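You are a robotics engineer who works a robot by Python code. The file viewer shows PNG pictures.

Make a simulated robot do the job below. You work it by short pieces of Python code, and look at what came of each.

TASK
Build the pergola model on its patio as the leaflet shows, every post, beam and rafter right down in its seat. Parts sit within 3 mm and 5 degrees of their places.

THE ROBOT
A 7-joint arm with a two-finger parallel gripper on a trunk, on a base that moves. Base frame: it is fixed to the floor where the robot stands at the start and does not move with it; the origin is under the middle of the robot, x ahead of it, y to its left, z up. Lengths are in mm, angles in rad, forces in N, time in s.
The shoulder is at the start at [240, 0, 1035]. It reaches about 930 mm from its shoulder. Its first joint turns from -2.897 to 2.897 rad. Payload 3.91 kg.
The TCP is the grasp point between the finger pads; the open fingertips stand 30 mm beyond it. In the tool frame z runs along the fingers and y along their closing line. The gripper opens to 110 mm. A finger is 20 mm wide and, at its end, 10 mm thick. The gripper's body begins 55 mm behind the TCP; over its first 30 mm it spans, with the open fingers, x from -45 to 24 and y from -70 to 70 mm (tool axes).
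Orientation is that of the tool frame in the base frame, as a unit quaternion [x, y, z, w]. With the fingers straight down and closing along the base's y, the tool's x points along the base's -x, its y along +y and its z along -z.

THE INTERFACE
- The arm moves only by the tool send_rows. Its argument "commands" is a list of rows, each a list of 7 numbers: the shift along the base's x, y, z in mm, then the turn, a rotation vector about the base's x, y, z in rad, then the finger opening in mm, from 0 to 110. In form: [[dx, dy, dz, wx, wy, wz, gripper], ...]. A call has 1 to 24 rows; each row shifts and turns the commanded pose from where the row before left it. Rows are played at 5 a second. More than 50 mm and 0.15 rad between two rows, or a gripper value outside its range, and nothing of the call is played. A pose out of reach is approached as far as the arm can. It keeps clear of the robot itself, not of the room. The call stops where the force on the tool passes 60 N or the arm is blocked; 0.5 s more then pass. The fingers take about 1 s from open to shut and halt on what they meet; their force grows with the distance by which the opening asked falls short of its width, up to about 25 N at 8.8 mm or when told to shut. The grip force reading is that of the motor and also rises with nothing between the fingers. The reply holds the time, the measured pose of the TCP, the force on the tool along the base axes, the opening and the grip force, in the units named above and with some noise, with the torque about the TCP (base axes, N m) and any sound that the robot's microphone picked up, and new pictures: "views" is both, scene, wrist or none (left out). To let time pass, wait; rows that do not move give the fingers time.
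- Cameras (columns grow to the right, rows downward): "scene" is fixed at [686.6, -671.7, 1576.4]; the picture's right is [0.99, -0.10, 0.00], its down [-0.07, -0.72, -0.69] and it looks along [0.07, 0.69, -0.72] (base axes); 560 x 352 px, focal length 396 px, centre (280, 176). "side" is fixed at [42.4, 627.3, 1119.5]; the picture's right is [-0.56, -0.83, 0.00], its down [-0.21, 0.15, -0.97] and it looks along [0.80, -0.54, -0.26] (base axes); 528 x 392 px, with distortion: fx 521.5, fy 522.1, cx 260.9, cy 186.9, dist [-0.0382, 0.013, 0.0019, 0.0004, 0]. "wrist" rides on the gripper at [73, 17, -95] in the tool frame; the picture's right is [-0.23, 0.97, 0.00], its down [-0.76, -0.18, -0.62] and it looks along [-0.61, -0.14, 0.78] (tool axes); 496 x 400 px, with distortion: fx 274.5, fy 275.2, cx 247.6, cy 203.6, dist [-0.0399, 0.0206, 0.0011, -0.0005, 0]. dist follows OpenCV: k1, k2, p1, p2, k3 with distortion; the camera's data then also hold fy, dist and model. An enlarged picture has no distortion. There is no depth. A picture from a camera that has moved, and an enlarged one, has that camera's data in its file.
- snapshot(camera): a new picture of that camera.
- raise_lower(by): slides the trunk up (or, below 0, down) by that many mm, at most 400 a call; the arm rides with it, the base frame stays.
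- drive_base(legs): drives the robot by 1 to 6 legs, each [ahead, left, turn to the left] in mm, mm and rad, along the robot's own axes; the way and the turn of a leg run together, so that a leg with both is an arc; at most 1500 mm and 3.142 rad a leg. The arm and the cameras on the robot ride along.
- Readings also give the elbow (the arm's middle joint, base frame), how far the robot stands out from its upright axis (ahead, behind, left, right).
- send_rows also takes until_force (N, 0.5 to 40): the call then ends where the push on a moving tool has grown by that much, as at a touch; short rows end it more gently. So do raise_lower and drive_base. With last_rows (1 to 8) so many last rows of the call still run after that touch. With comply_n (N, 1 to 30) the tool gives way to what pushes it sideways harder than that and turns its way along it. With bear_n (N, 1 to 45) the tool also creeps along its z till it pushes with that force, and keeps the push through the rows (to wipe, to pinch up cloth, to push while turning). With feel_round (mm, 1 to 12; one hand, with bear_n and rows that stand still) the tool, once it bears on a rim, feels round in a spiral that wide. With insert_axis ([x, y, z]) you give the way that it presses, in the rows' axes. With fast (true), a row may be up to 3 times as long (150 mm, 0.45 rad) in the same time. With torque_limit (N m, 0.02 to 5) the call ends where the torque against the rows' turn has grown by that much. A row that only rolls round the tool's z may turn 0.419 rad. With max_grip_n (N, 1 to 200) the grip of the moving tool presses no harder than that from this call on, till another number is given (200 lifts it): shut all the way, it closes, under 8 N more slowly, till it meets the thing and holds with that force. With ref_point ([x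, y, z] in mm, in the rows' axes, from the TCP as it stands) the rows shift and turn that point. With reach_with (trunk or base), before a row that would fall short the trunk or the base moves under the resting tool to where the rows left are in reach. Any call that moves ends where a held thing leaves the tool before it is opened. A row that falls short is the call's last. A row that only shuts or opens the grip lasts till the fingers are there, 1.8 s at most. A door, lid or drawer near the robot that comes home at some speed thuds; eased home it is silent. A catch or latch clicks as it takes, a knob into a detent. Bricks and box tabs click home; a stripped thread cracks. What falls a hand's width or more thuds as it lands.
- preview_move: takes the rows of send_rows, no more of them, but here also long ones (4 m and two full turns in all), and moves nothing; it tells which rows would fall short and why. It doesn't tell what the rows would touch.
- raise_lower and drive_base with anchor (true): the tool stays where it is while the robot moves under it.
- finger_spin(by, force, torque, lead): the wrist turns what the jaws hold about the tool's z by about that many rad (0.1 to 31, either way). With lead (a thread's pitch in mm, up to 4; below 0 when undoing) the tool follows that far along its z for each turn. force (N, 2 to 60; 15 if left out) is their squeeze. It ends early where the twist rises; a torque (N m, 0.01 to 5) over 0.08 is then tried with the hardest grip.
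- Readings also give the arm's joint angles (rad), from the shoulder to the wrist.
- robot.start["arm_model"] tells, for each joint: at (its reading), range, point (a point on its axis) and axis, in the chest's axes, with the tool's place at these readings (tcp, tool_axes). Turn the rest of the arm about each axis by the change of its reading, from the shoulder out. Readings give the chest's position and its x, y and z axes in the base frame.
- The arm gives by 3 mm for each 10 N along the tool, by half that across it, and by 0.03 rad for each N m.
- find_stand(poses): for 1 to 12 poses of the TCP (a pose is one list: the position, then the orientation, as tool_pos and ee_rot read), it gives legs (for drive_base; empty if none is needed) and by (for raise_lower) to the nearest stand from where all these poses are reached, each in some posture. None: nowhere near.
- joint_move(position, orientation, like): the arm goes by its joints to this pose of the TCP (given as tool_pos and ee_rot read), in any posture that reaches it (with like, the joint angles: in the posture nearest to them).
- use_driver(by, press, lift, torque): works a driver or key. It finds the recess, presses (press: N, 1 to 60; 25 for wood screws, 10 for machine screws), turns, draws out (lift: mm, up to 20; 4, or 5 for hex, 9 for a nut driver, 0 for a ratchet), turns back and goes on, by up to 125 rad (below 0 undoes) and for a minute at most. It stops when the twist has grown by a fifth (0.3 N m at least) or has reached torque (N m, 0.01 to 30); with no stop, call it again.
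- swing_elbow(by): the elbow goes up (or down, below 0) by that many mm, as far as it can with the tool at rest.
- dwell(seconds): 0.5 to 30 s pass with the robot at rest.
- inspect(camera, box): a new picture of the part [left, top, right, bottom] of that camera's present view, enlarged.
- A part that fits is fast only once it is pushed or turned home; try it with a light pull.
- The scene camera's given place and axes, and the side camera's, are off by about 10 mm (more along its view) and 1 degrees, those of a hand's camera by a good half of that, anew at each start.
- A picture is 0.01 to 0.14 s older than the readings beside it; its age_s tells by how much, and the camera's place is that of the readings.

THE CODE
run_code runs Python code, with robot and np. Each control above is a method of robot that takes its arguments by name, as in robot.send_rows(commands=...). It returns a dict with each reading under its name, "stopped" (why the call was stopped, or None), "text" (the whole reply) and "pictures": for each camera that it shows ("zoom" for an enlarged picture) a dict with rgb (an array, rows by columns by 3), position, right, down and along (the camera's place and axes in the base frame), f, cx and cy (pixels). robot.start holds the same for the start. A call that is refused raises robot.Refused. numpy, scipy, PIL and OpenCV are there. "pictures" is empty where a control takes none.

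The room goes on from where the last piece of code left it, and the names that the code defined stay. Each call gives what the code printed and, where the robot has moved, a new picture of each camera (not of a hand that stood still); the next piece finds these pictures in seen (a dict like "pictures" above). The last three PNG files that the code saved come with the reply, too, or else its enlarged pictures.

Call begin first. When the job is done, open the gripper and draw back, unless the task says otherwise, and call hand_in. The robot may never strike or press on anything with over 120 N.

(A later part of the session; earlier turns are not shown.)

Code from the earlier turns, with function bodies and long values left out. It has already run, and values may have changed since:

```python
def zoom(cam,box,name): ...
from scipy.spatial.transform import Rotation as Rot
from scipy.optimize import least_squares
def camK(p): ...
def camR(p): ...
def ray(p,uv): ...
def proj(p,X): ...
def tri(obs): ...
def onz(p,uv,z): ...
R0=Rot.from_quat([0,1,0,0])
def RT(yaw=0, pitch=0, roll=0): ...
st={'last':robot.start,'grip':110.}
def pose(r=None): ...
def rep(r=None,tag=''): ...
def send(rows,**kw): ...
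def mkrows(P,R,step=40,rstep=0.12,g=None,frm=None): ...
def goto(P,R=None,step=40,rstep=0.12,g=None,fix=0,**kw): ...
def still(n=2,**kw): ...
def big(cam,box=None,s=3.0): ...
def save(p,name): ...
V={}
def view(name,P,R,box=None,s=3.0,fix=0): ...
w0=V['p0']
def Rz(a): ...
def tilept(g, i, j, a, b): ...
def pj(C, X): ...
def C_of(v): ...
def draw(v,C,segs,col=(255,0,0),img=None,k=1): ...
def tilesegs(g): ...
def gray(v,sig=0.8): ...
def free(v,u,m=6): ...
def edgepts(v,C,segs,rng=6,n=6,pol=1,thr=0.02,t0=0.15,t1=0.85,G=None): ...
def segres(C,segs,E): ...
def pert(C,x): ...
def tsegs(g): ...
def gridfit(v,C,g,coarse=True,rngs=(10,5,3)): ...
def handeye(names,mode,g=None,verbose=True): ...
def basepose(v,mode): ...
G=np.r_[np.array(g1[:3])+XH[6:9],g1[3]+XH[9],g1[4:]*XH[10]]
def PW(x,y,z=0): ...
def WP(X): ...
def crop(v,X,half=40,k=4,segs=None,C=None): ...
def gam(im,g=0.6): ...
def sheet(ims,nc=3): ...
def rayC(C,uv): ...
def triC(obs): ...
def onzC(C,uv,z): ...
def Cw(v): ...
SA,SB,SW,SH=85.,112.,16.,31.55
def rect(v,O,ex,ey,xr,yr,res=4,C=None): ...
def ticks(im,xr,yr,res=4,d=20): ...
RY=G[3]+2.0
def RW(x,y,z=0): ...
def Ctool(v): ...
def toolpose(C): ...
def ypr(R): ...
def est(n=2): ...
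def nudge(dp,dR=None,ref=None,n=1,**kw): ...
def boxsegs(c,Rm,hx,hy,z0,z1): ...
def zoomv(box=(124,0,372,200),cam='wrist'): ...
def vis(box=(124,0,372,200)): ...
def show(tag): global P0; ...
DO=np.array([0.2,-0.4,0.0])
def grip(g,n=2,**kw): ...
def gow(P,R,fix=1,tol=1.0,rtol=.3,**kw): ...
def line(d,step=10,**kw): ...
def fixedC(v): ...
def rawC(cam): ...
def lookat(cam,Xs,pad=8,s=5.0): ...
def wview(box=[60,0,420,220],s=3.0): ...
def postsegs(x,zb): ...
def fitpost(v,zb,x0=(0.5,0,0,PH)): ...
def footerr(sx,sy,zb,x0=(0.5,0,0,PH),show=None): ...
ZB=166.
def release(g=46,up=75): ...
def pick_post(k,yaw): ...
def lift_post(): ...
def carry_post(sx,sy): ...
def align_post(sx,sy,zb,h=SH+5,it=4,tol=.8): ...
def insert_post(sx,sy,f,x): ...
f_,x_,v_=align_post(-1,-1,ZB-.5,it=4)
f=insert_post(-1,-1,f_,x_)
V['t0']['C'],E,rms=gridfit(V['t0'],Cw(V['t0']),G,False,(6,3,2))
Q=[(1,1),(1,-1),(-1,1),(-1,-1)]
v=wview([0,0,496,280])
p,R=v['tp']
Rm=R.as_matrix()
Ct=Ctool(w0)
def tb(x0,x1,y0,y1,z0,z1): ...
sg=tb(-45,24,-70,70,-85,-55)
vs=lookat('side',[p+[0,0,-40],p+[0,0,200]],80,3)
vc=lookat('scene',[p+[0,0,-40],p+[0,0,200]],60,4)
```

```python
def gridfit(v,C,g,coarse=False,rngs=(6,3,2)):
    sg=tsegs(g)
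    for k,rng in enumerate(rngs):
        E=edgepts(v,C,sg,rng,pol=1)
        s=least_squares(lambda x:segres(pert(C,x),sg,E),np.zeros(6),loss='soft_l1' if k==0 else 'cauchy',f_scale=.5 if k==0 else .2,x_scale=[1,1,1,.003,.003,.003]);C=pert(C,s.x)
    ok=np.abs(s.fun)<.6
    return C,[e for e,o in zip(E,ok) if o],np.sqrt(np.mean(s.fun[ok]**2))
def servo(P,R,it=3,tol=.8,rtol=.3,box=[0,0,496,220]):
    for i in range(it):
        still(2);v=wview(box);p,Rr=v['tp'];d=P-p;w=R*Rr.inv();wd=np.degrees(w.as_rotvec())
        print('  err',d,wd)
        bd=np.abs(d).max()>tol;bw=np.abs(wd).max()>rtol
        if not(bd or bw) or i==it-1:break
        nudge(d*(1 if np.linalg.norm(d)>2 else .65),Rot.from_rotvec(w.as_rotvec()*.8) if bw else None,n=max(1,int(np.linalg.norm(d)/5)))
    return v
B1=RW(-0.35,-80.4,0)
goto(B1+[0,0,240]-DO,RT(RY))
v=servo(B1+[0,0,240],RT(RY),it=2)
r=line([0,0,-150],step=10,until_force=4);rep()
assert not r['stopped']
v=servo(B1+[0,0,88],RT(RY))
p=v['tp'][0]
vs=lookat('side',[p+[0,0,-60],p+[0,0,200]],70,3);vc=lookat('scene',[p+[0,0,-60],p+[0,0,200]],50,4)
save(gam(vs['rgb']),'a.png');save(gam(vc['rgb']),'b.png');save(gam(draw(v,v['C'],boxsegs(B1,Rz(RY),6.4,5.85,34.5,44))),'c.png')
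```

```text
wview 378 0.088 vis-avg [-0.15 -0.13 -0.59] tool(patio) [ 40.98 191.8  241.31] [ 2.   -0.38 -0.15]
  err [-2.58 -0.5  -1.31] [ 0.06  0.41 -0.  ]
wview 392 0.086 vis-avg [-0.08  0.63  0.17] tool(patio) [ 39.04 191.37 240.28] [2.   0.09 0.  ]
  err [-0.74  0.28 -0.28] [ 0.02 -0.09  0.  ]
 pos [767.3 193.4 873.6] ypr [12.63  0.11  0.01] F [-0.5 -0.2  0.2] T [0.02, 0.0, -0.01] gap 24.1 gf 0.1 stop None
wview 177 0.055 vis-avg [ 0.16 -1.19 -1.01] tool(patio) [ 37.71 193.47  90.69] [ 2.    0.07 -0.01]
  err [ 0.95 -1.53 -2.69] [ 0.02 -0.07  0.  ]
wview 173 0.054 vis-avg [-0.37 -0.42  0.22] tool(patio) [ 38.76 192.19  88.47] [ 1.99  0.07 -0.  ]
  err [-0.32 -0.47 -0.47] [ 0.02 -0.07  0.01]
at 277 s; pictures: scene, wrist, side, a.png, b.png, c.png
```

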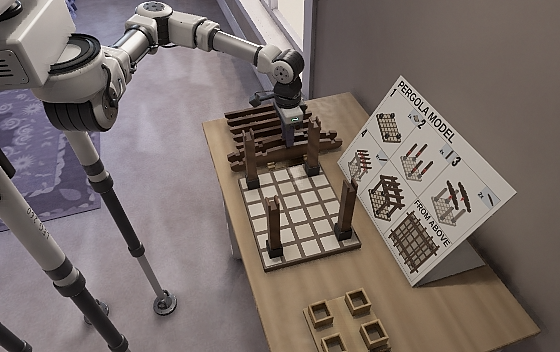

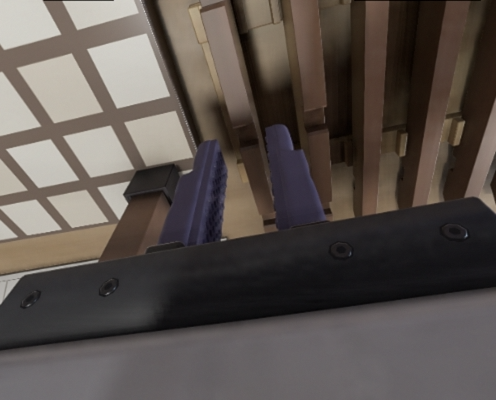

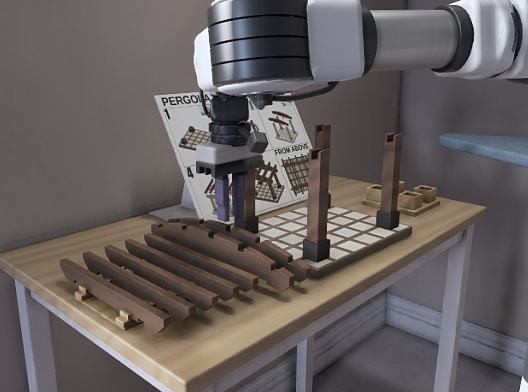

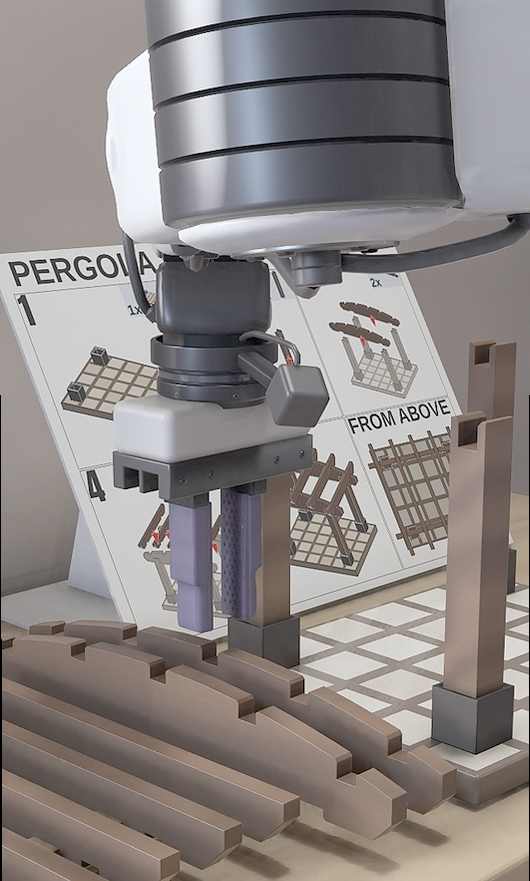

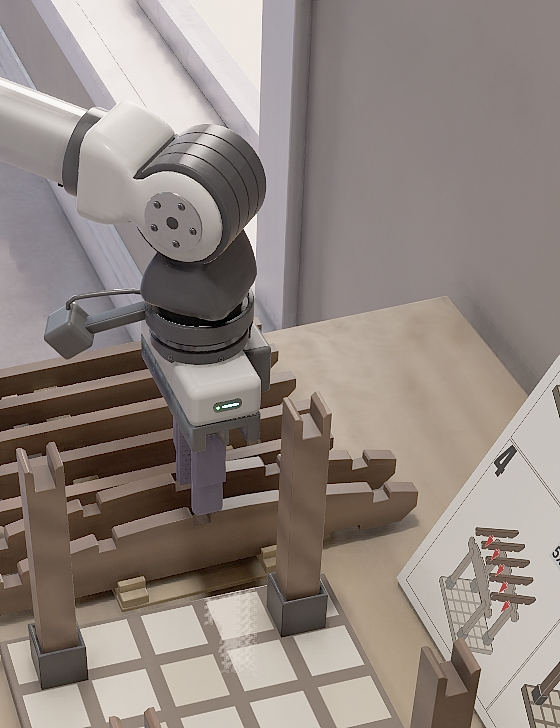

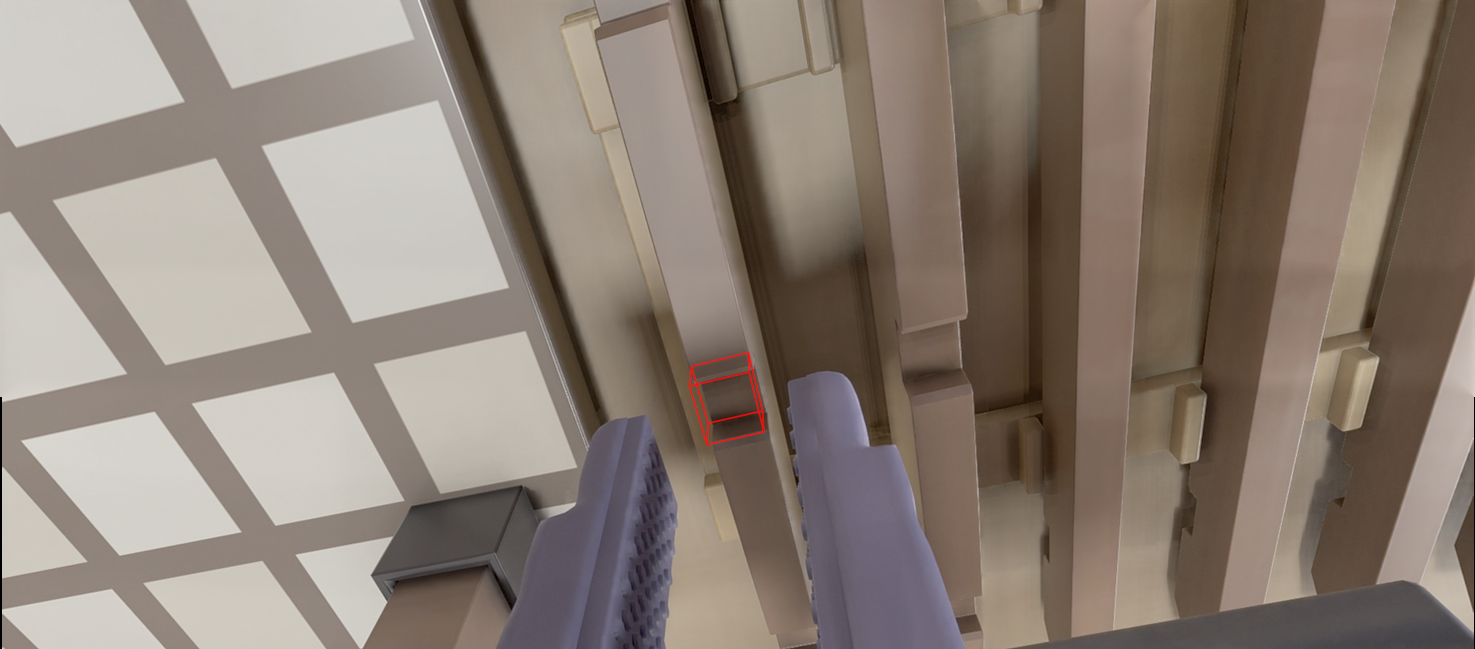

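```python
r=line([-0.2,-0.3,-58],step=6,until_force=4);rep();assert not r['stopped']
still(2);v=wview([0,0,496,220]);p,R=v['tp'];print('rel',R.inv().apply(B1-p))
grip(18,3);grip(10,3);rep();grip(0,4);still(3);rep();print(st['last']['mean force'])
v=wview([0,0,496,220]);p,R=v['tp'];print('rel',R.inv().apply(B1-p))
HB=(R.inv().apply(B1-p),R.inv().as_matrix()@Rz(RY))
r=line([0,0,20],step=4,until_force=6);still(3);rep();print(st['last']['mean force'])
v=wview([0,0,496,240]);p,R=v['tp']
save(gam(draw(v,v['C'],boxsegs(p+R.apply(HB[0]),R.as_matrix()@HB[1],6.4,5.85,34.5,44))),'c.png')
```

```text
pos [771.  191.1 809.7] ypr [12.63  0.1   0.13] F [-0.2 -1.1 -0.6] T [-0.01, 0.0, -0.01] gap 24.1 gf 0.2 stop None
wview 78 0.074 vis-avg [-0.39 -0.34  0.56] tool(patio) [ 39.42 190.79  29.42] [ 2.02 -0.    0.01]
rel [ 1.03  1.03 29.42]
 pos [770.8 191.2 809.9] ypr [12.74  0.1   0.13] F [0.2 1.3 0. ] T [0.0, 0.02, 0.05] gap 11.8 gf 4.9 stop None
 pos [770.8 191.2 809.9] ypr [12.74  0.1   0.13] F [-0.6 -0.3  1. ] T [-0.02, 0.06, 0.03] gap 11.7 gf 24.7 stop None
[-0.13, 0.34, 0.03]
wview 79 0.07 vis-avg [-0.33 -0.34  0.51] tool(patio) [ 39.43 191.1   29.47] [ 2.11 -0.    0.06]
rel [ 1.05  0.69 29.47]
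 pos [769.5 191.1 830.8] ypr [12.74  0.1   0.13] F [ 0.4 -0.4 -1.6] T [0.02, -0.01, 0.03] gap 11.7 gf 24.5 stop None
[0.25, -0.18, -1.54]
wview 114 0.063 vis-avg [-0.01 -0.96 -0.  ] tool(patio) [ 38.54 190.62  49.91] [2.08 0.06 0.05]
at 286 s; pictures: scene, wrist, side, c.png
```

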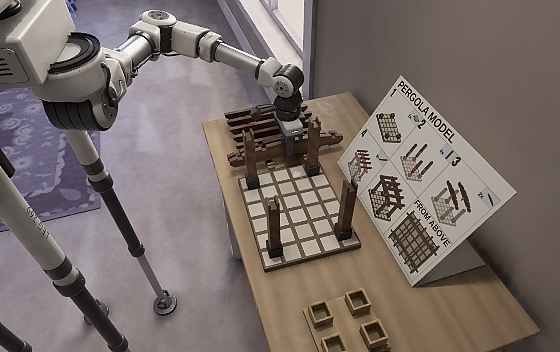

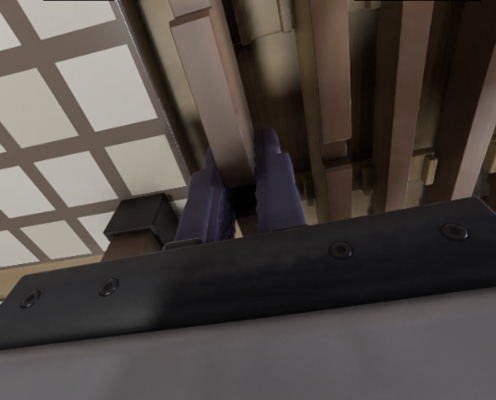

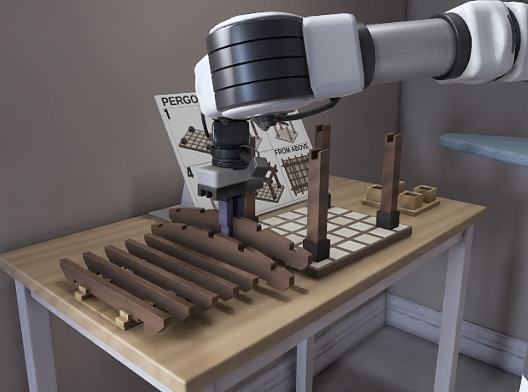

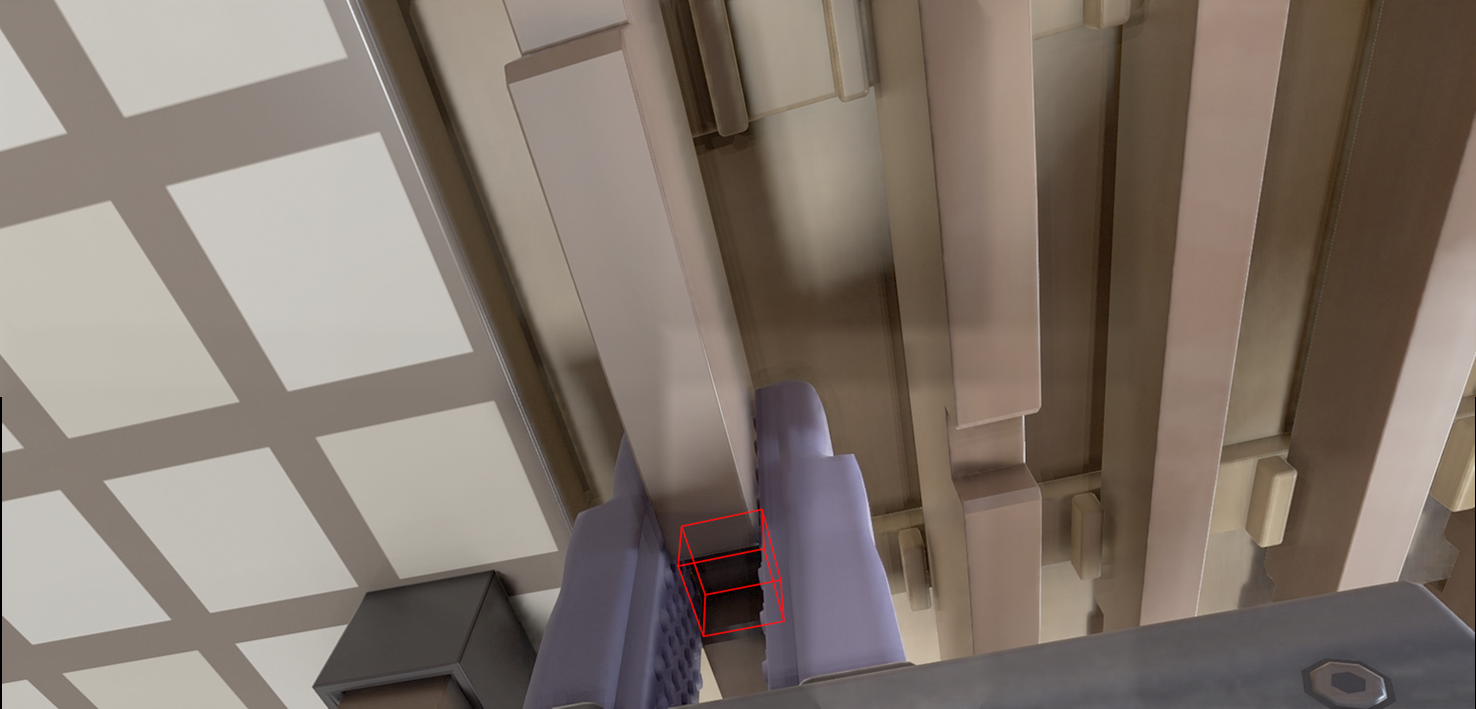

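```python
def arch(x): return 52-26*(x/169.5)**2
bp=[(-169.5,26),(-169.5,12.5),(-157,0),(-124.5,0),(-124.5,6),(-99.5,6),(-99.5,0),(99.5,0),(99.5,6),(124.5,6),(124.5,0),(157,0),(169.5,12.5),(169.5,26)]
NX=[139.4,69.7,0,-69.7,-139.4];NF=[24.8,38,42.5,38,24.8]
for i,(x,fz) in enumerate(zip(NX,NF)):
    bp+=[(x+6.4,arch(x+6.4)),(x+6.4,fz),(x-6.4,fz),(x-6.4,arch(x-6.4))]
    if i<4: bp+=[(x-35,arch(x-35))]
rp=[(-134.5,26),(-134.5,16),(-118.5,0),(-91.4,0),(-91.4,6),(-78.6,6),(-78.6,0),(78.6,0),(78.6,6),(91.4,6),(91.4,0),(118.5,0),(134.5,16),(134.5,26)]
def profsegs(prof,c,Rm,ys=(-5.85,5.85)):
    o=[]
    for y in ys:
        P=[c+Rm@np.array([x,y,z]) for x,z in prof];o+=[(P[i],P[(i+1)%len(P)]) for i in range(len(P))]
    return o
def visface(prof,c,Rm,C):
    y=5.85 if ((C[0]-c)@Rm[:,1])>0 else -5.85
    return profsegs(prof,c,Rm,(y,))
def fitprof(views,prof,c,Rm,rngs=(8,4,3),verbose=True):
    for rng in rngs:
        Es=[]
        for v in views:
            sg=visface(prof,c,Rm,v['C']);E=[]
            for k,(A,B) in enumerate(sg):
                L=np.linalg.norm(B-A);E+=[(k,u) for _,u in edgepts(v,v['C'],[(A,B)],rng,n=int(np.clip(L/4,3,25)),pol=0,thr=.008,t0=.25 if L<15 else .08,t1=.75 if L<15 else .92)]
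            Es.append(E)
        def f(x):
            c2=c+x[:3];R2=Rot.from_rotvec(x[3:]).as_matrix()@Rm
            return np.concatenate([segres(v['C'],visface(prof,c2,R2,v['C']),E) for v,E in zip(views,Es)]+[x[:3]*.3,x[3:]*[100,100,100]])
        s=least_squares(f,np.zeros(6),loss='cauchy',f_scale=1,x_scale=[1,1,1,.01,.01,.01]);c=c+s.x[:3];Rm=Rot.from_rotvec(s.x[3:]).as_matrix()@Rm
    if verbose: print('  fit',WP(c),Rot.from_matrix(Rz(-G[3])@Rm).as_euler('ZYX',degrees=True),'inl',int((np.abs(s.fun)<1.5).sum()),'/',len(s.fun))
    return c,Rm
r=line(Rz(G[3])@np.array([-8,8,60]),step=10,until_force=5);assert not r['stopped']
r=line([0,0,170],step=15,until_force=6);assert not r['stopped']
goto(PW(20,60,280)-DO,RT(G[3]+45),step=20,rstep=.08)
goto(PW(85,0,275)-DO,RT(G[3]+90),step=20,rstep=.08)
HBc=np.array([HB[0][0],0.1,HB[0][2]+8]);HBR=R0.inv().as_matrix()
v=servo(PW(85,1.0,245),RT(G[3]+90),it=3,box=[0,0,496,240]);p,R=v['tp']
c=p+R.apply(HBc);Rm=R.as_matrix()@HBR;print(WP(c))
Xs=[c+Rm@[x,0,z] for x in(-170,170) for z in(-40,55)]
vs=lookat('side',Xs,6,6);vc=lookat('scene',Xs,6,6)
c2,R2=fitprof([vs,vc],bp,c,Rm)
save(gam(draw(vs,vs['C'],visface(bp,c,Rm,vs['C']))),'a.png');save(gam(draw(vc,vc['C'],profsegs(bp,c,Rm))),'b.png');save(gam(draw(v,v['C'],profsegs(bp,c,Rm))),'c.png')
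```

```text
wview 341 0.105 vis-avg [-1.32  0.64 -0.33] tool(patio) [ 85.96   0.06 276.2 ] [90.32 -0.1   0.19]
  err [ -1.11   0.75 -31.2 ] [-0.06 -0.2  -0.32]
wview 322 0.097 vis-avg [-0.48  0.72 -0.01] tool(patio) [ 84.94   0.92 245.25] [90.3  -0.09  0.21]
  err [ 0.04  0.09 -0.25] [-0.05 -0.22 -0.3 ]
[ 84.71  -0.08 207.78]
  fit [ 84.84   0.06 207.71] [90.22 -0.25 -0.05] inl 299 / 331
at 304 s; pictures: scene, wrist, side, a.png, b.png, c.png
```

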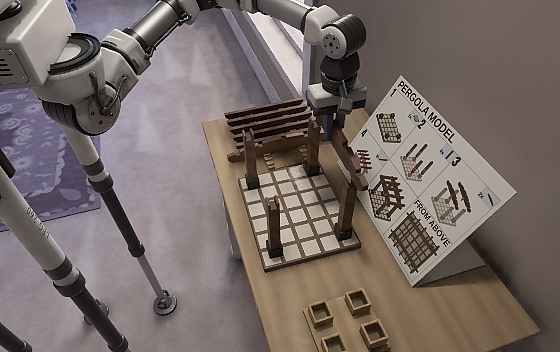

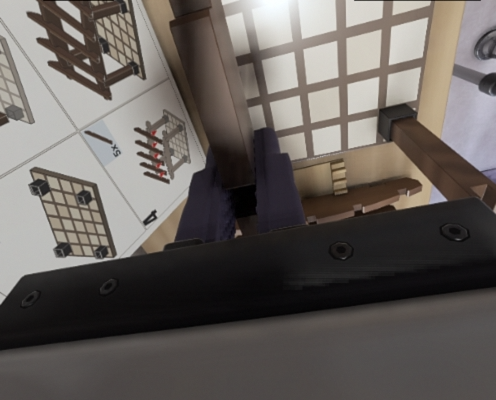

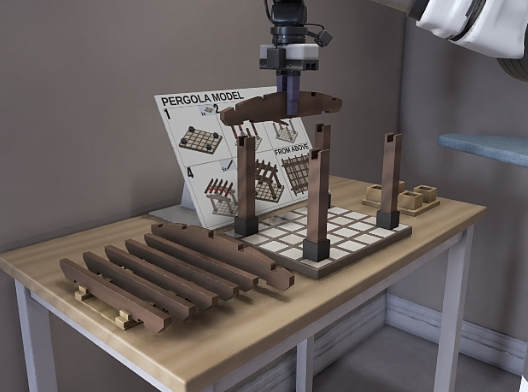

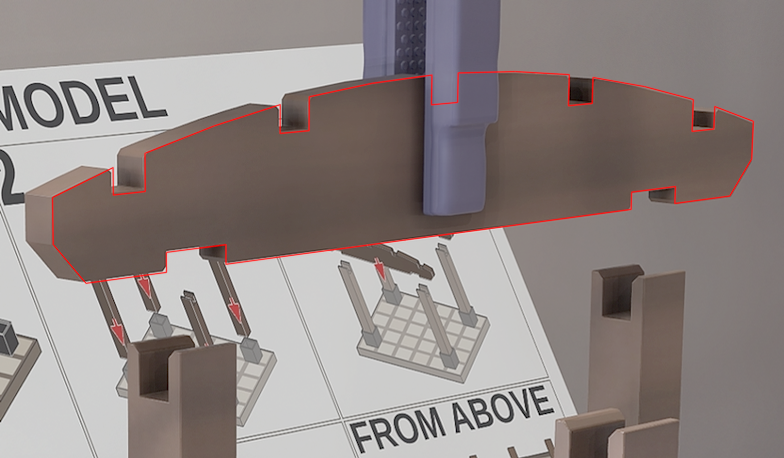

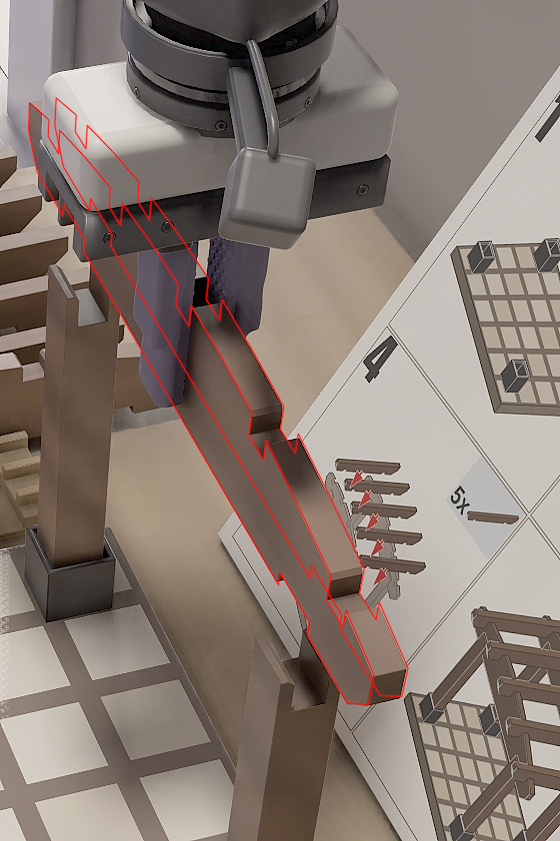

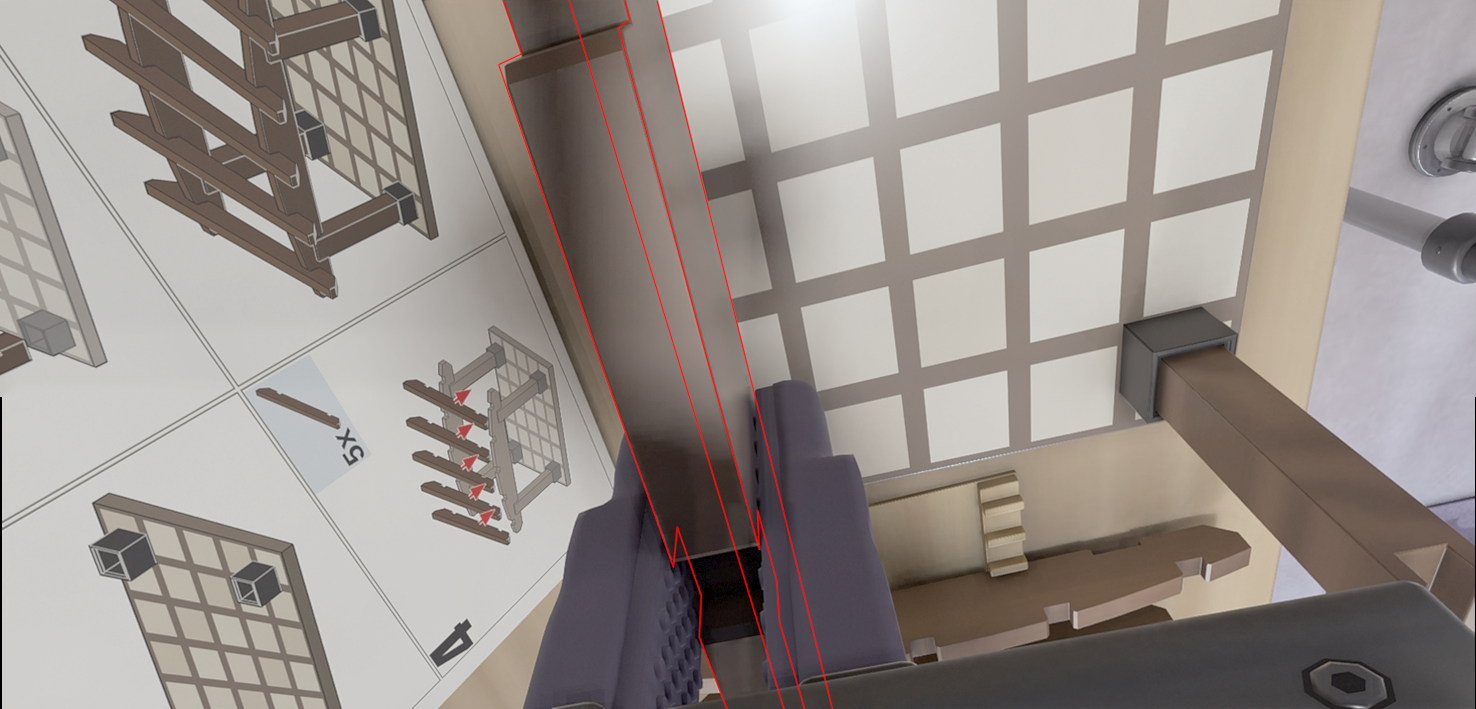

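```python
def held(Hc,box=[0,0,496,240]):
    v=wview(box);p,R=v['tp'];c=p+R.apply(Hc);Rm=R.as_matrix()@HBR
    print('  held at',WP(c),Rot.from_matrix(Rz(-G[3])@Rm).as_euler('ZYX',degrees=True));return c,Rm,v
nudge([0.1,0,-19.5],Rot.from_euler('z',-0.25,degrees=True),n=4,until_force=4);still(3);rep()
c,Rm,v=held(HBc);e=PW(85,0,0)-c;print(e)
if np.abs(e[:2]).max()<1.2:
    r=line([e[0]*.4,e[1]*.4,-13],step=1.5,until_force=4);rep();still(3);print(st['last']['mean force'],st['last']['wrist_torque'])
    c,Rm,v=held(HBc)
    vs=lookat('side',[c+Rm@[x,0,z] for x in(-170,170) for z in(-40,55)],6,6);save(gam(vs['rgb']),'a.png')
```

```text
pos [ 849.6   11.9 1005.9] ypr [100.55  -0.07  -0.09] F [ 0.6  0.4 -1.4] T [-0.01, 0.03, -0.01] gap 11.7 gf 24.7 stop None
wview 312 0.089 vis-avg [-0.23  0.67  0.35] tool(patio) [ 84.27   0.99 225.55] [89.82  0.03 -0.27]
  held at [ 84.34  -0.08 188.08] [89.82  0.03 -0.27]
[   0.64    0.2  -188.08]
 pos [849.2  11.5 994.4] ypr [100.71  -0.07  -0.09] F [-1.4 -0.6 -1.3] T [-0.01, 0.0, 0.0] gap 11.7 gf 25.2 stop None
[-0.01, -0.32, -1.06] [-0.01, -0.01, 0.0]
wview 314 0.096 vis-avg [-0.6   0.66 -0.13] tool(patio) [ 83.63   0.86 213.73] [89.83  0.03 -0.27]
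  held at [ 83.7   -0.22 176.26] [89.83  0.03 -0.27]
at 309 s; pictures: scene, wrist, side, a.png
```

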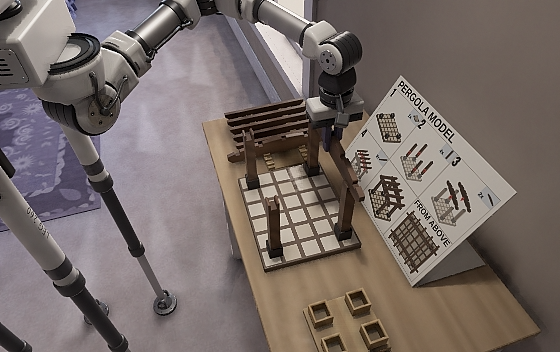

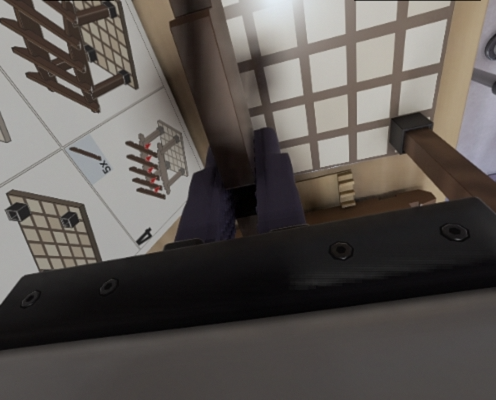

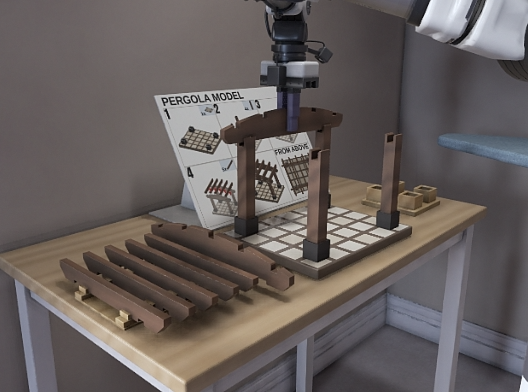

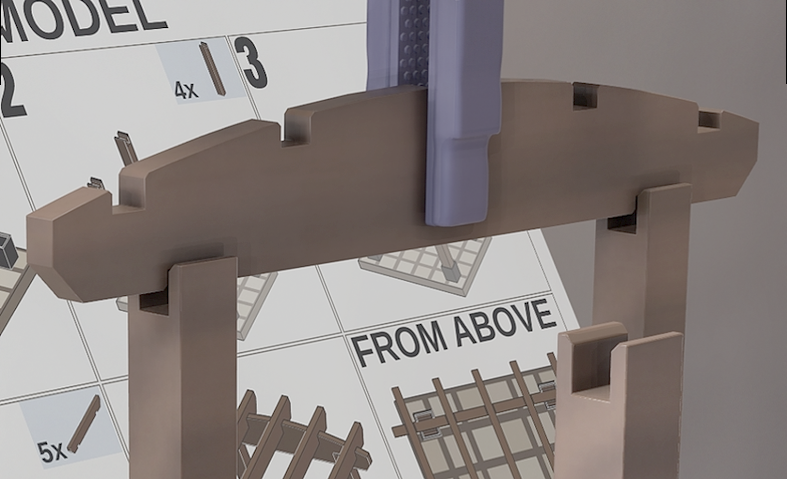

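```python
r=line([0.6,0.3,-18],step=1.5,until_force=4);rep();print(r['text'].split('\n')[-1]);still(4);print(st['last']['mean force'],st['last']['wrist_torque'])
c,Rm,v=held(HBc)
Xs=[c+Rm@[x,0,z] for x in(-170,170) for z in(-40,55)]
vs=lookat('side',Xs,6,6);vc=lookat('scene',Xs,6,6);c2,R2=fitprof([vs,vc],bp,c,Rm);save(gam(vs['rgb']),'a.png')
```

```text
pos [849.1  11.2 980.9] ypr [100.71   0.02  -0.16] F [ 0.  -0.5 -0.1] T [-0.08, -0.04, 0.03] gap 11.7 gf 25.4 stop stopped in row 12: the force on the tool changed by as much as was asked; the commanded pose now lies on the row's line, as far along as the tool got
stopped in row 12: the force on the tool changed by as much as was asked; the commanded pose now lies on the row's line, as far along as the tool got
[0.19, 0.23, -0.02] [-0.04, 0.0, 0.05]
wview 298 0.083 vis-avg [-0.22  0.89  0.3 ] tool(patio) [ 84.18   0.62 200.06] [89.84  0.13 -0.28]
  held at [ 84.26  -0.52 162.59] [89.84  0.13 -0.28]
  fit [ 84.37  -0.39 162.55] [89.75 -0.01 -0.54] inl 266 / 305
at 313 s; pictures: scene, wrist, side, a.png
```

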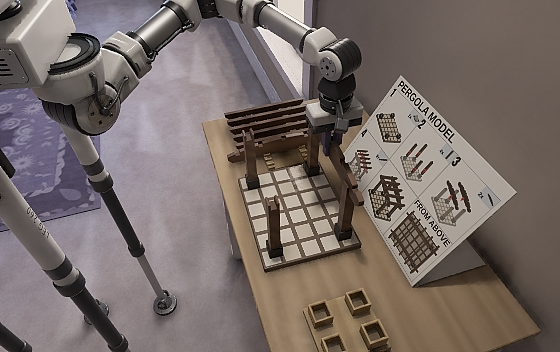

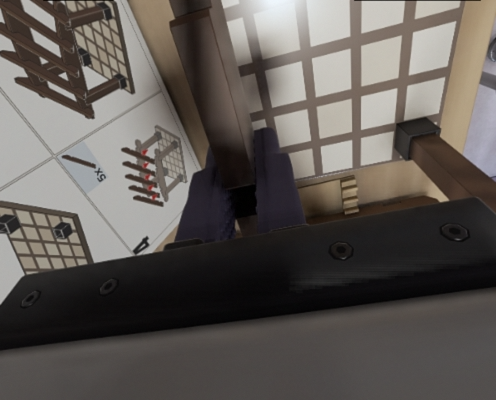

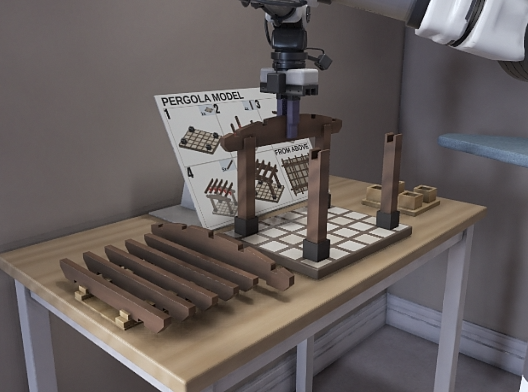

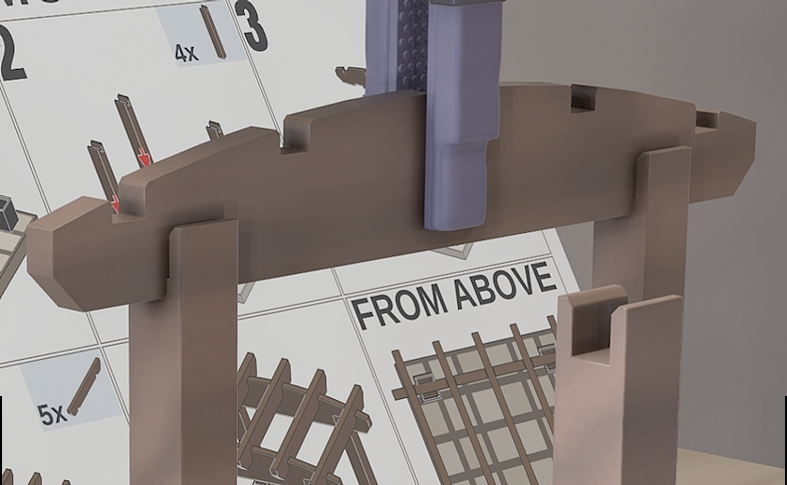

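```python
def release_bar(up=70):
    grip(15,4);grip(24,3);r=line([0,0,up],step=8,until_force=4);rep(tag='released');assert not r['stopped']
def pick_bar(c,ztcp,zmid,zhigh=270):
    goto(c+[0,0,zhigh]-DO,RT(RY),step=30,rstep=.1,g=24)
    v=servo(c+[0,0,zhigh],RT(RY),it=2,tol=1.5)
    r=line(c+[0,0,zmid]-v['tp'][0],step=10,until_force=4);rep();assert not r['stopped']
    return servo(c+[0,0,zmid],RT(RY))
def close_bar(c,ztcp,v):
    e=c+[0,0,ztcp]-v['tp'][0];e[:2]*=.5
    r=line(e,step=6,until_force=4);rep();assert not r['stopped']
    grip(18,3);grip(10,3);grip(0,4);still(3);rep();print(st['last']['mean force']);assert 10.5<st['last']['finger_gap']<12.5
    v=wview([0,0,496,220]);p,R=v['tp'];h=R.inv().apply(c-p);print('rel',h)
    r=line([0,0,20],step=4,until_force=6);assert not r['stopped'];still(3);rep();print(st['last']['mean force'])
    return np.array([h[0],0.1,h[2]+8])
release_bar()
B2=RW(-0.35,-40.4,0)
v=pick_bar(B2,30,88)
save(gam(draw(v,v['C'],profsegs(bp,B2+[0,0,-8],Rz(RY)))),'c.png')
p=v['tp'][0];vc=lookat('scene',[p+[0,0,-60],p+[0,0,200]],50,4);save(gam(vc['rgb']),'b.png')
```

```text
released pos [ 850.3   11.3 1051.2] ypr [100.71  -0.02   0.16] F [-0.4 -1.   0.7] T [0.02, 0.0, 0.01] gap 23.9 gf 0.1 stop None
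wview 386 0.073 vis-avg [ 0.49 -0.27  0.03] tool(patio) [ 35.4  230.87 269.66] [ 1.89 -0.08 -0.37]
  err [1.37 1.17 0.34] [0.34 0.16 0.11]
wview 376 0.073 vis-avg [ 0.74 -0.31 -0.28] tool(patio) [ 36.56 231.3  270.71] [ 1.9  -0.25  0.12]
  err [ 0.3   0.53 -0.71] [-0.17  0.22  0.1 ]
 pos [762.9 230.6 866.3] ypr [12.52 -0.27  0.32] F [-0.3 -0.9  0.3] T [0.01, -0.01, -0.01] gap 23.9 gf 0.0 stop None
wview 122 0.039 vis-avg [-0.8   0.2   1.03] tool(patio) [ 38.35 231.79  87.53] [ 1.91 -0.28  0.11]
  err [-1.36 -0.29  0.47] [-0.17  0.25  0.09]
wview 123 0.04 vis-avg [ 0.28 -0.09 -0.33] tool(patio) [ 37.38 232.08  87.57] [ 1.91 -0.27  0.11]
  err [-0.35 -0.39  0.43] [-0.16  0.24  0.09]
at 332 s; pictures: scene, wrist, side, c.png, b.png
```

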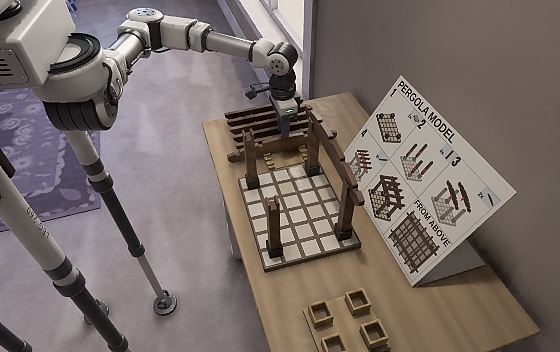

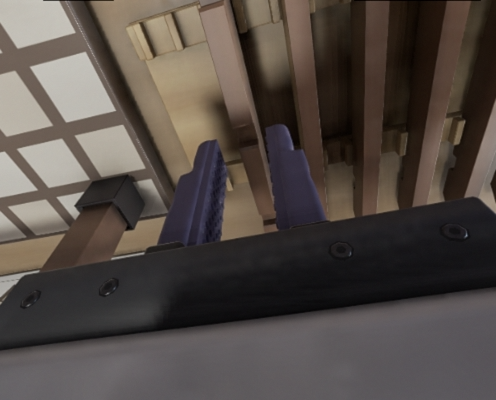

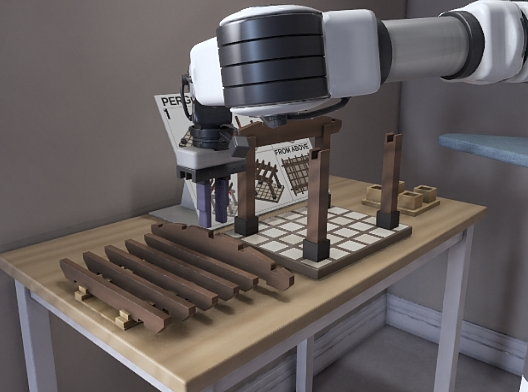

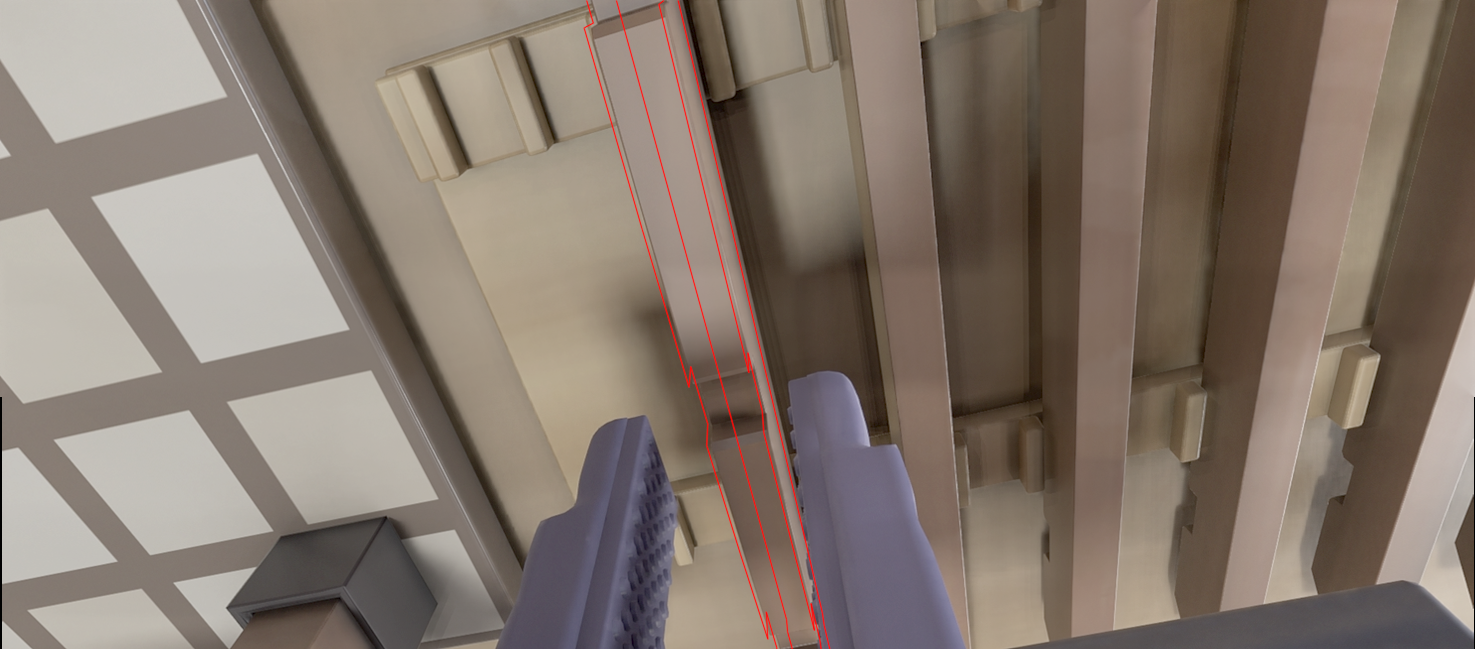

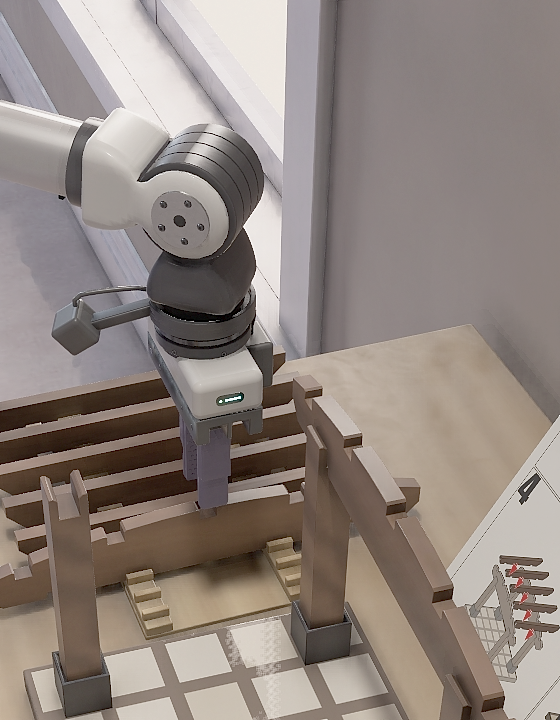

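```python
def gridfit(v,C,g,coarse=False,rngs=(6,3,2)):
    sg=tsegs(g);C0=C
    for k,rng in enumerate(rngs):
        E=edgepts(v,C,sg,rng,pol=1)
        def f(x):
            C2=pert(C,x);return np.r_[segres(C2,sg,E),Rot.from_matrix(C2[1]@C0[1].T).as_rotvec()*100,(C2[0]-C0[0])*.05]
        s=least_squares(f,np.zeros(6),loss='soft_l1' if k==0 else 'cauchy',f_scale=.5 if k==0 else .2,x_scale=[1,1,1,.003,.003,.003]);C=pert(C,s.x)
    fun=s.fun[:-6];ok=np.abs(fun)<.6
    return C,[e for e,o in zip(E,ok) if o],np.sqrt(np.mean(fun[ok]**2)) if ok.any() else 9.
HBc=close_bar(B2,30,v)
r=line(Rz(G[3])@np.array([-8,8,60]),step=10,until_force=5);assert not r['stopped']
r=line([0,0,190],step=15,until_force=6);assert not r['stopped']
goto(PW(-10,80,300)-DO,RT(G[3]+45),step=20,rstep=.08)
goto(PW(-85,0,290)-DO,RT(G[3]+90),step=20,rstep=.08)
v=servo(PW(-85,HBc[0],245),RT(G[3]+90),it=4,box=[0,0,496,240],rtol=.27)
c,Rm,v=held(HBc)
Xs=[c+Rm@[x,0,z] for x in(-170,170) for z in(-40,55)]
vs=lookat('side',Xs,6,6);vc=lookat('scene',Xs,6,6)
c2,R2=fitprof([vs,vc],bp,c,Rm)
save(gam(draw(vs,vs['C'],visface(bp,c,Rm,vs['C']))),'a.png');save(gam(draw(vc,vc['C'],profsegs(bp,c,Rm))),'b.png')
```

```text
pos [760.  232.2 810.3] ypr [12.52 -0.25  0.2 ] F [ 0.1 -1.2  0.2] T [0.05, -0.03, 0.02] gap 23.9 gf 0.0 stop None
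 pos [760.  232.2 810.3] ypr [12.63 -0.25  0.2 ] F [-0.1  0.3  0.8] T [0.01, -0.04, 0.04] gap 11.9 gf 24.6 stop None
[-0.12, 0.13, 0.14]
wview 33 0.041 vis-avg [-0.36 -0.72  0.57] tool(patio) [ 37.65 232.99  30.11] [ 1.94 -0.26  0.09]
rel [ 0.86 -1.25 30.11]
 pos [761.7 231.1 830.3] ypr [12.63 -0.25  0.2 ] F [ 0.5 -0.4 -0.3] T [-0.04, 0.02, -0.01] gap 11.9 gf 24.9 stop None
[-0.06, 0.04, -0.59]
wview 331 0.101 vis-avg [0.68 1.06 0.5 ] tool(patio) [-82.82   0.34 288.89] [89.76 -0.07 -0.06]
  err [ -2.24   0.11 -43.89] [-0.08  0.05  0.24]
wview 338 0.102 vis-avg [-0.93  0.8  -0.08] tool(patio) [-85.45   1.19 246.03] [89.74 -0.07 -0.09]
  err [ 0.5  -0.24 -1.03] [-0.09  0.07  0.26]
wview 334 0.094 vis-avg [0.05 1.08 0.15] tool(patio) [-84.41   0.88 245.69] [89.74 -0.08 -0.09]
  err [-0.58 -0.13 -0.69] [-0.09  0.07  0.26]
wview 335 0.096 vis-avg [0.04 1.1  0.15] tool(patio) [-84.41   0.89 245.69] [89.74 -0.08 -0.09]
  held at [-84.46   0.08 207.58] [89.74 -0.08 -0.09]
  fit [-84.51   0.6  207.76] [89.67  0.14 -0.05] inl 281 / 314
at 361 s; pictures: scene, wrist, side, a.png, b.png
```

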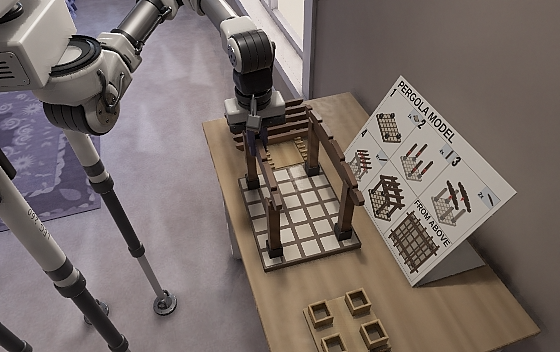

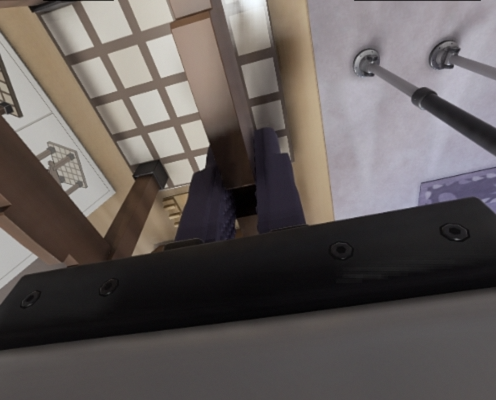

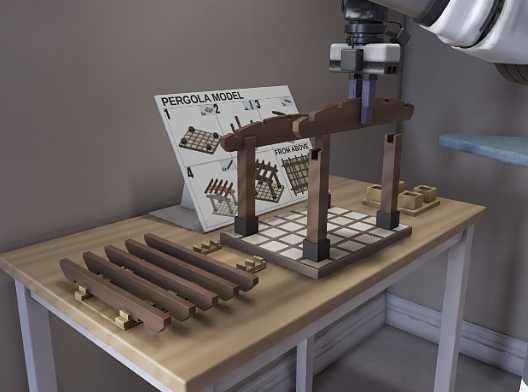

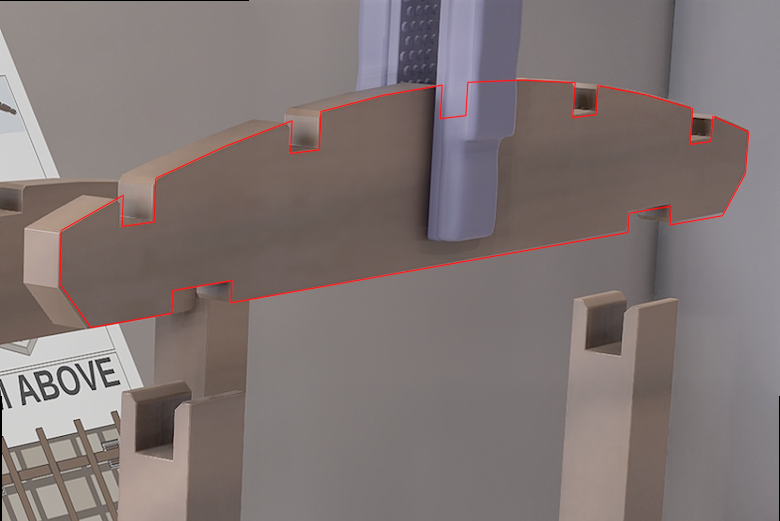

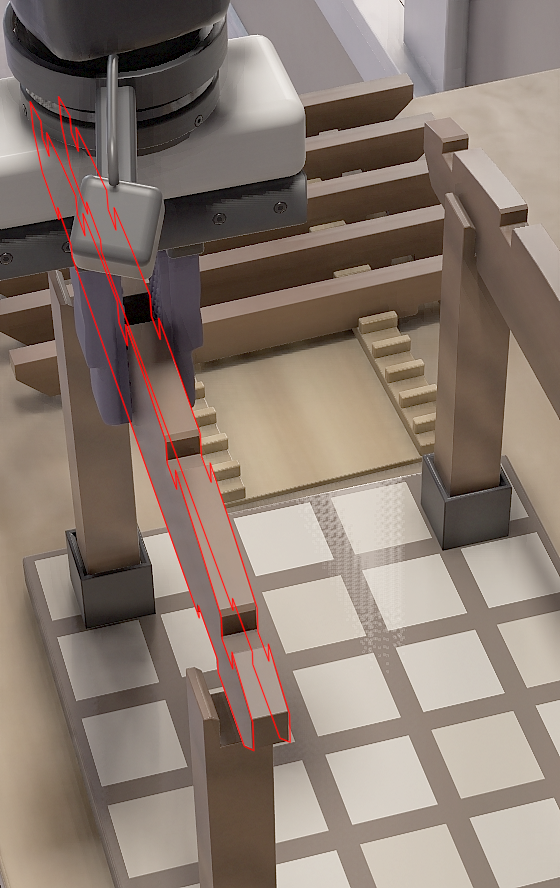

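```python
nudge([-0.3,-0.3,-19],Rot.from_euler('z',0.2,degrees=True),n=4,until_force=4);still(3);rep()
c,Rm,v=held(HBc);e=PW(-85,0,0)-c;print(e)
if np.abs(e[:2]).max()>1.2:
    nudge([e[0]*.7,e[1]*.7,0]);still(2);c,Rm,v=held(HBc);e=PW(-85,0,0)-c;print(e)
assert np.abs(e[:2]).max()<1.2
r=line([e[0]*.4,e[1]*.4,-13],step=1.5,until_force=4);rep();assert not r['stopped'];still(3);print(st['last']['mean force'],st['last']['wrist_torque'])
c,Rm,v=held(HBc);e=PW(-85,0,0)-c
r=line([e[0]*.5,e[1]*.5,-18],step=1.5,until_force=4);rep();still(4);print(st['last']['mean force'],st['last']['wrist_torque'])
c,Rm,v=held(HBc)
Xs=[c+Rm@[x,0,z] for x in(-170,170) for z in(-40,55)]
vs=lookat('side',Xs,6,6);vc=lookat('scene',Xs,6,6);c2,R2=fitprof([vs,vc],bp,c,Rm);save(gam(vs['rgb']),'a.png')
```

```text
pos [ 682.3  -20.4 1006.7] ypr [100.46  -0.07  -0.09] F [-0.4  0.2 -0.1] T [0.0, 0.0, 0.0] gap 11.9 gf 24.7 stop None
wview 344 0.12 vis-avg [-0.34  1.08 -0.2 ] tool(patio) [-86.02   0.34 225.59] [89.73 -0.08 -0.1 ]
  held at [-86.05  -0.47 187.48] [89.73 -0.08 -0.1 ]
[   0.94    0.65 -187.48]
 pos [682.7 -21.2 993.2] ypr [100.46  -0.07  -0.09] F [ 0.6  0.5 -1.9] T [0.01, 0.01, -0.01] gap 11.9 gf 24.6 stop None
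[0.08, -0.25, -0.84] [-0.01, 0.02, 0.01]
wview 355 0.114 vis-avg [-0.05  0.63 -0.05] tool(patio) [-85.45   0.37 213.28] [89.74 -0.09 -0.09]
  held at [-85.49  -0.43 175.18] [89.74 -0.09 -0.09]
 pos [683.5 -21.1 981.3] ypr [100.46  -0.23  -0.1 ] F [ 0.   0.3 -0.2] T [0.08, 0.02, 0.0] gap 11.9 gf 24.9 stop stopped in row 11: the force on the tool changed by as much as was asked; the commanded pose now lies on the row's line, as far along as the tool got
[0.18, 0.24, 0.55] [0.09, 0.0, -0.02]
wview 332 0.101 vis-avg [-0.71  0.12  0.28] tool(patio) [-86.66  -0.04 200.66] [89.73 -0.19 -0.14]
  held at [-86.67  -0.77 162.55] [89.73 -0.19 -0.14]
  fit [-86.68  -0.41 162.7 ] [89.65  0.03 -0.08] inl 270 / 311
at 370 s; pictures: scene, wrist, side, a.png
```

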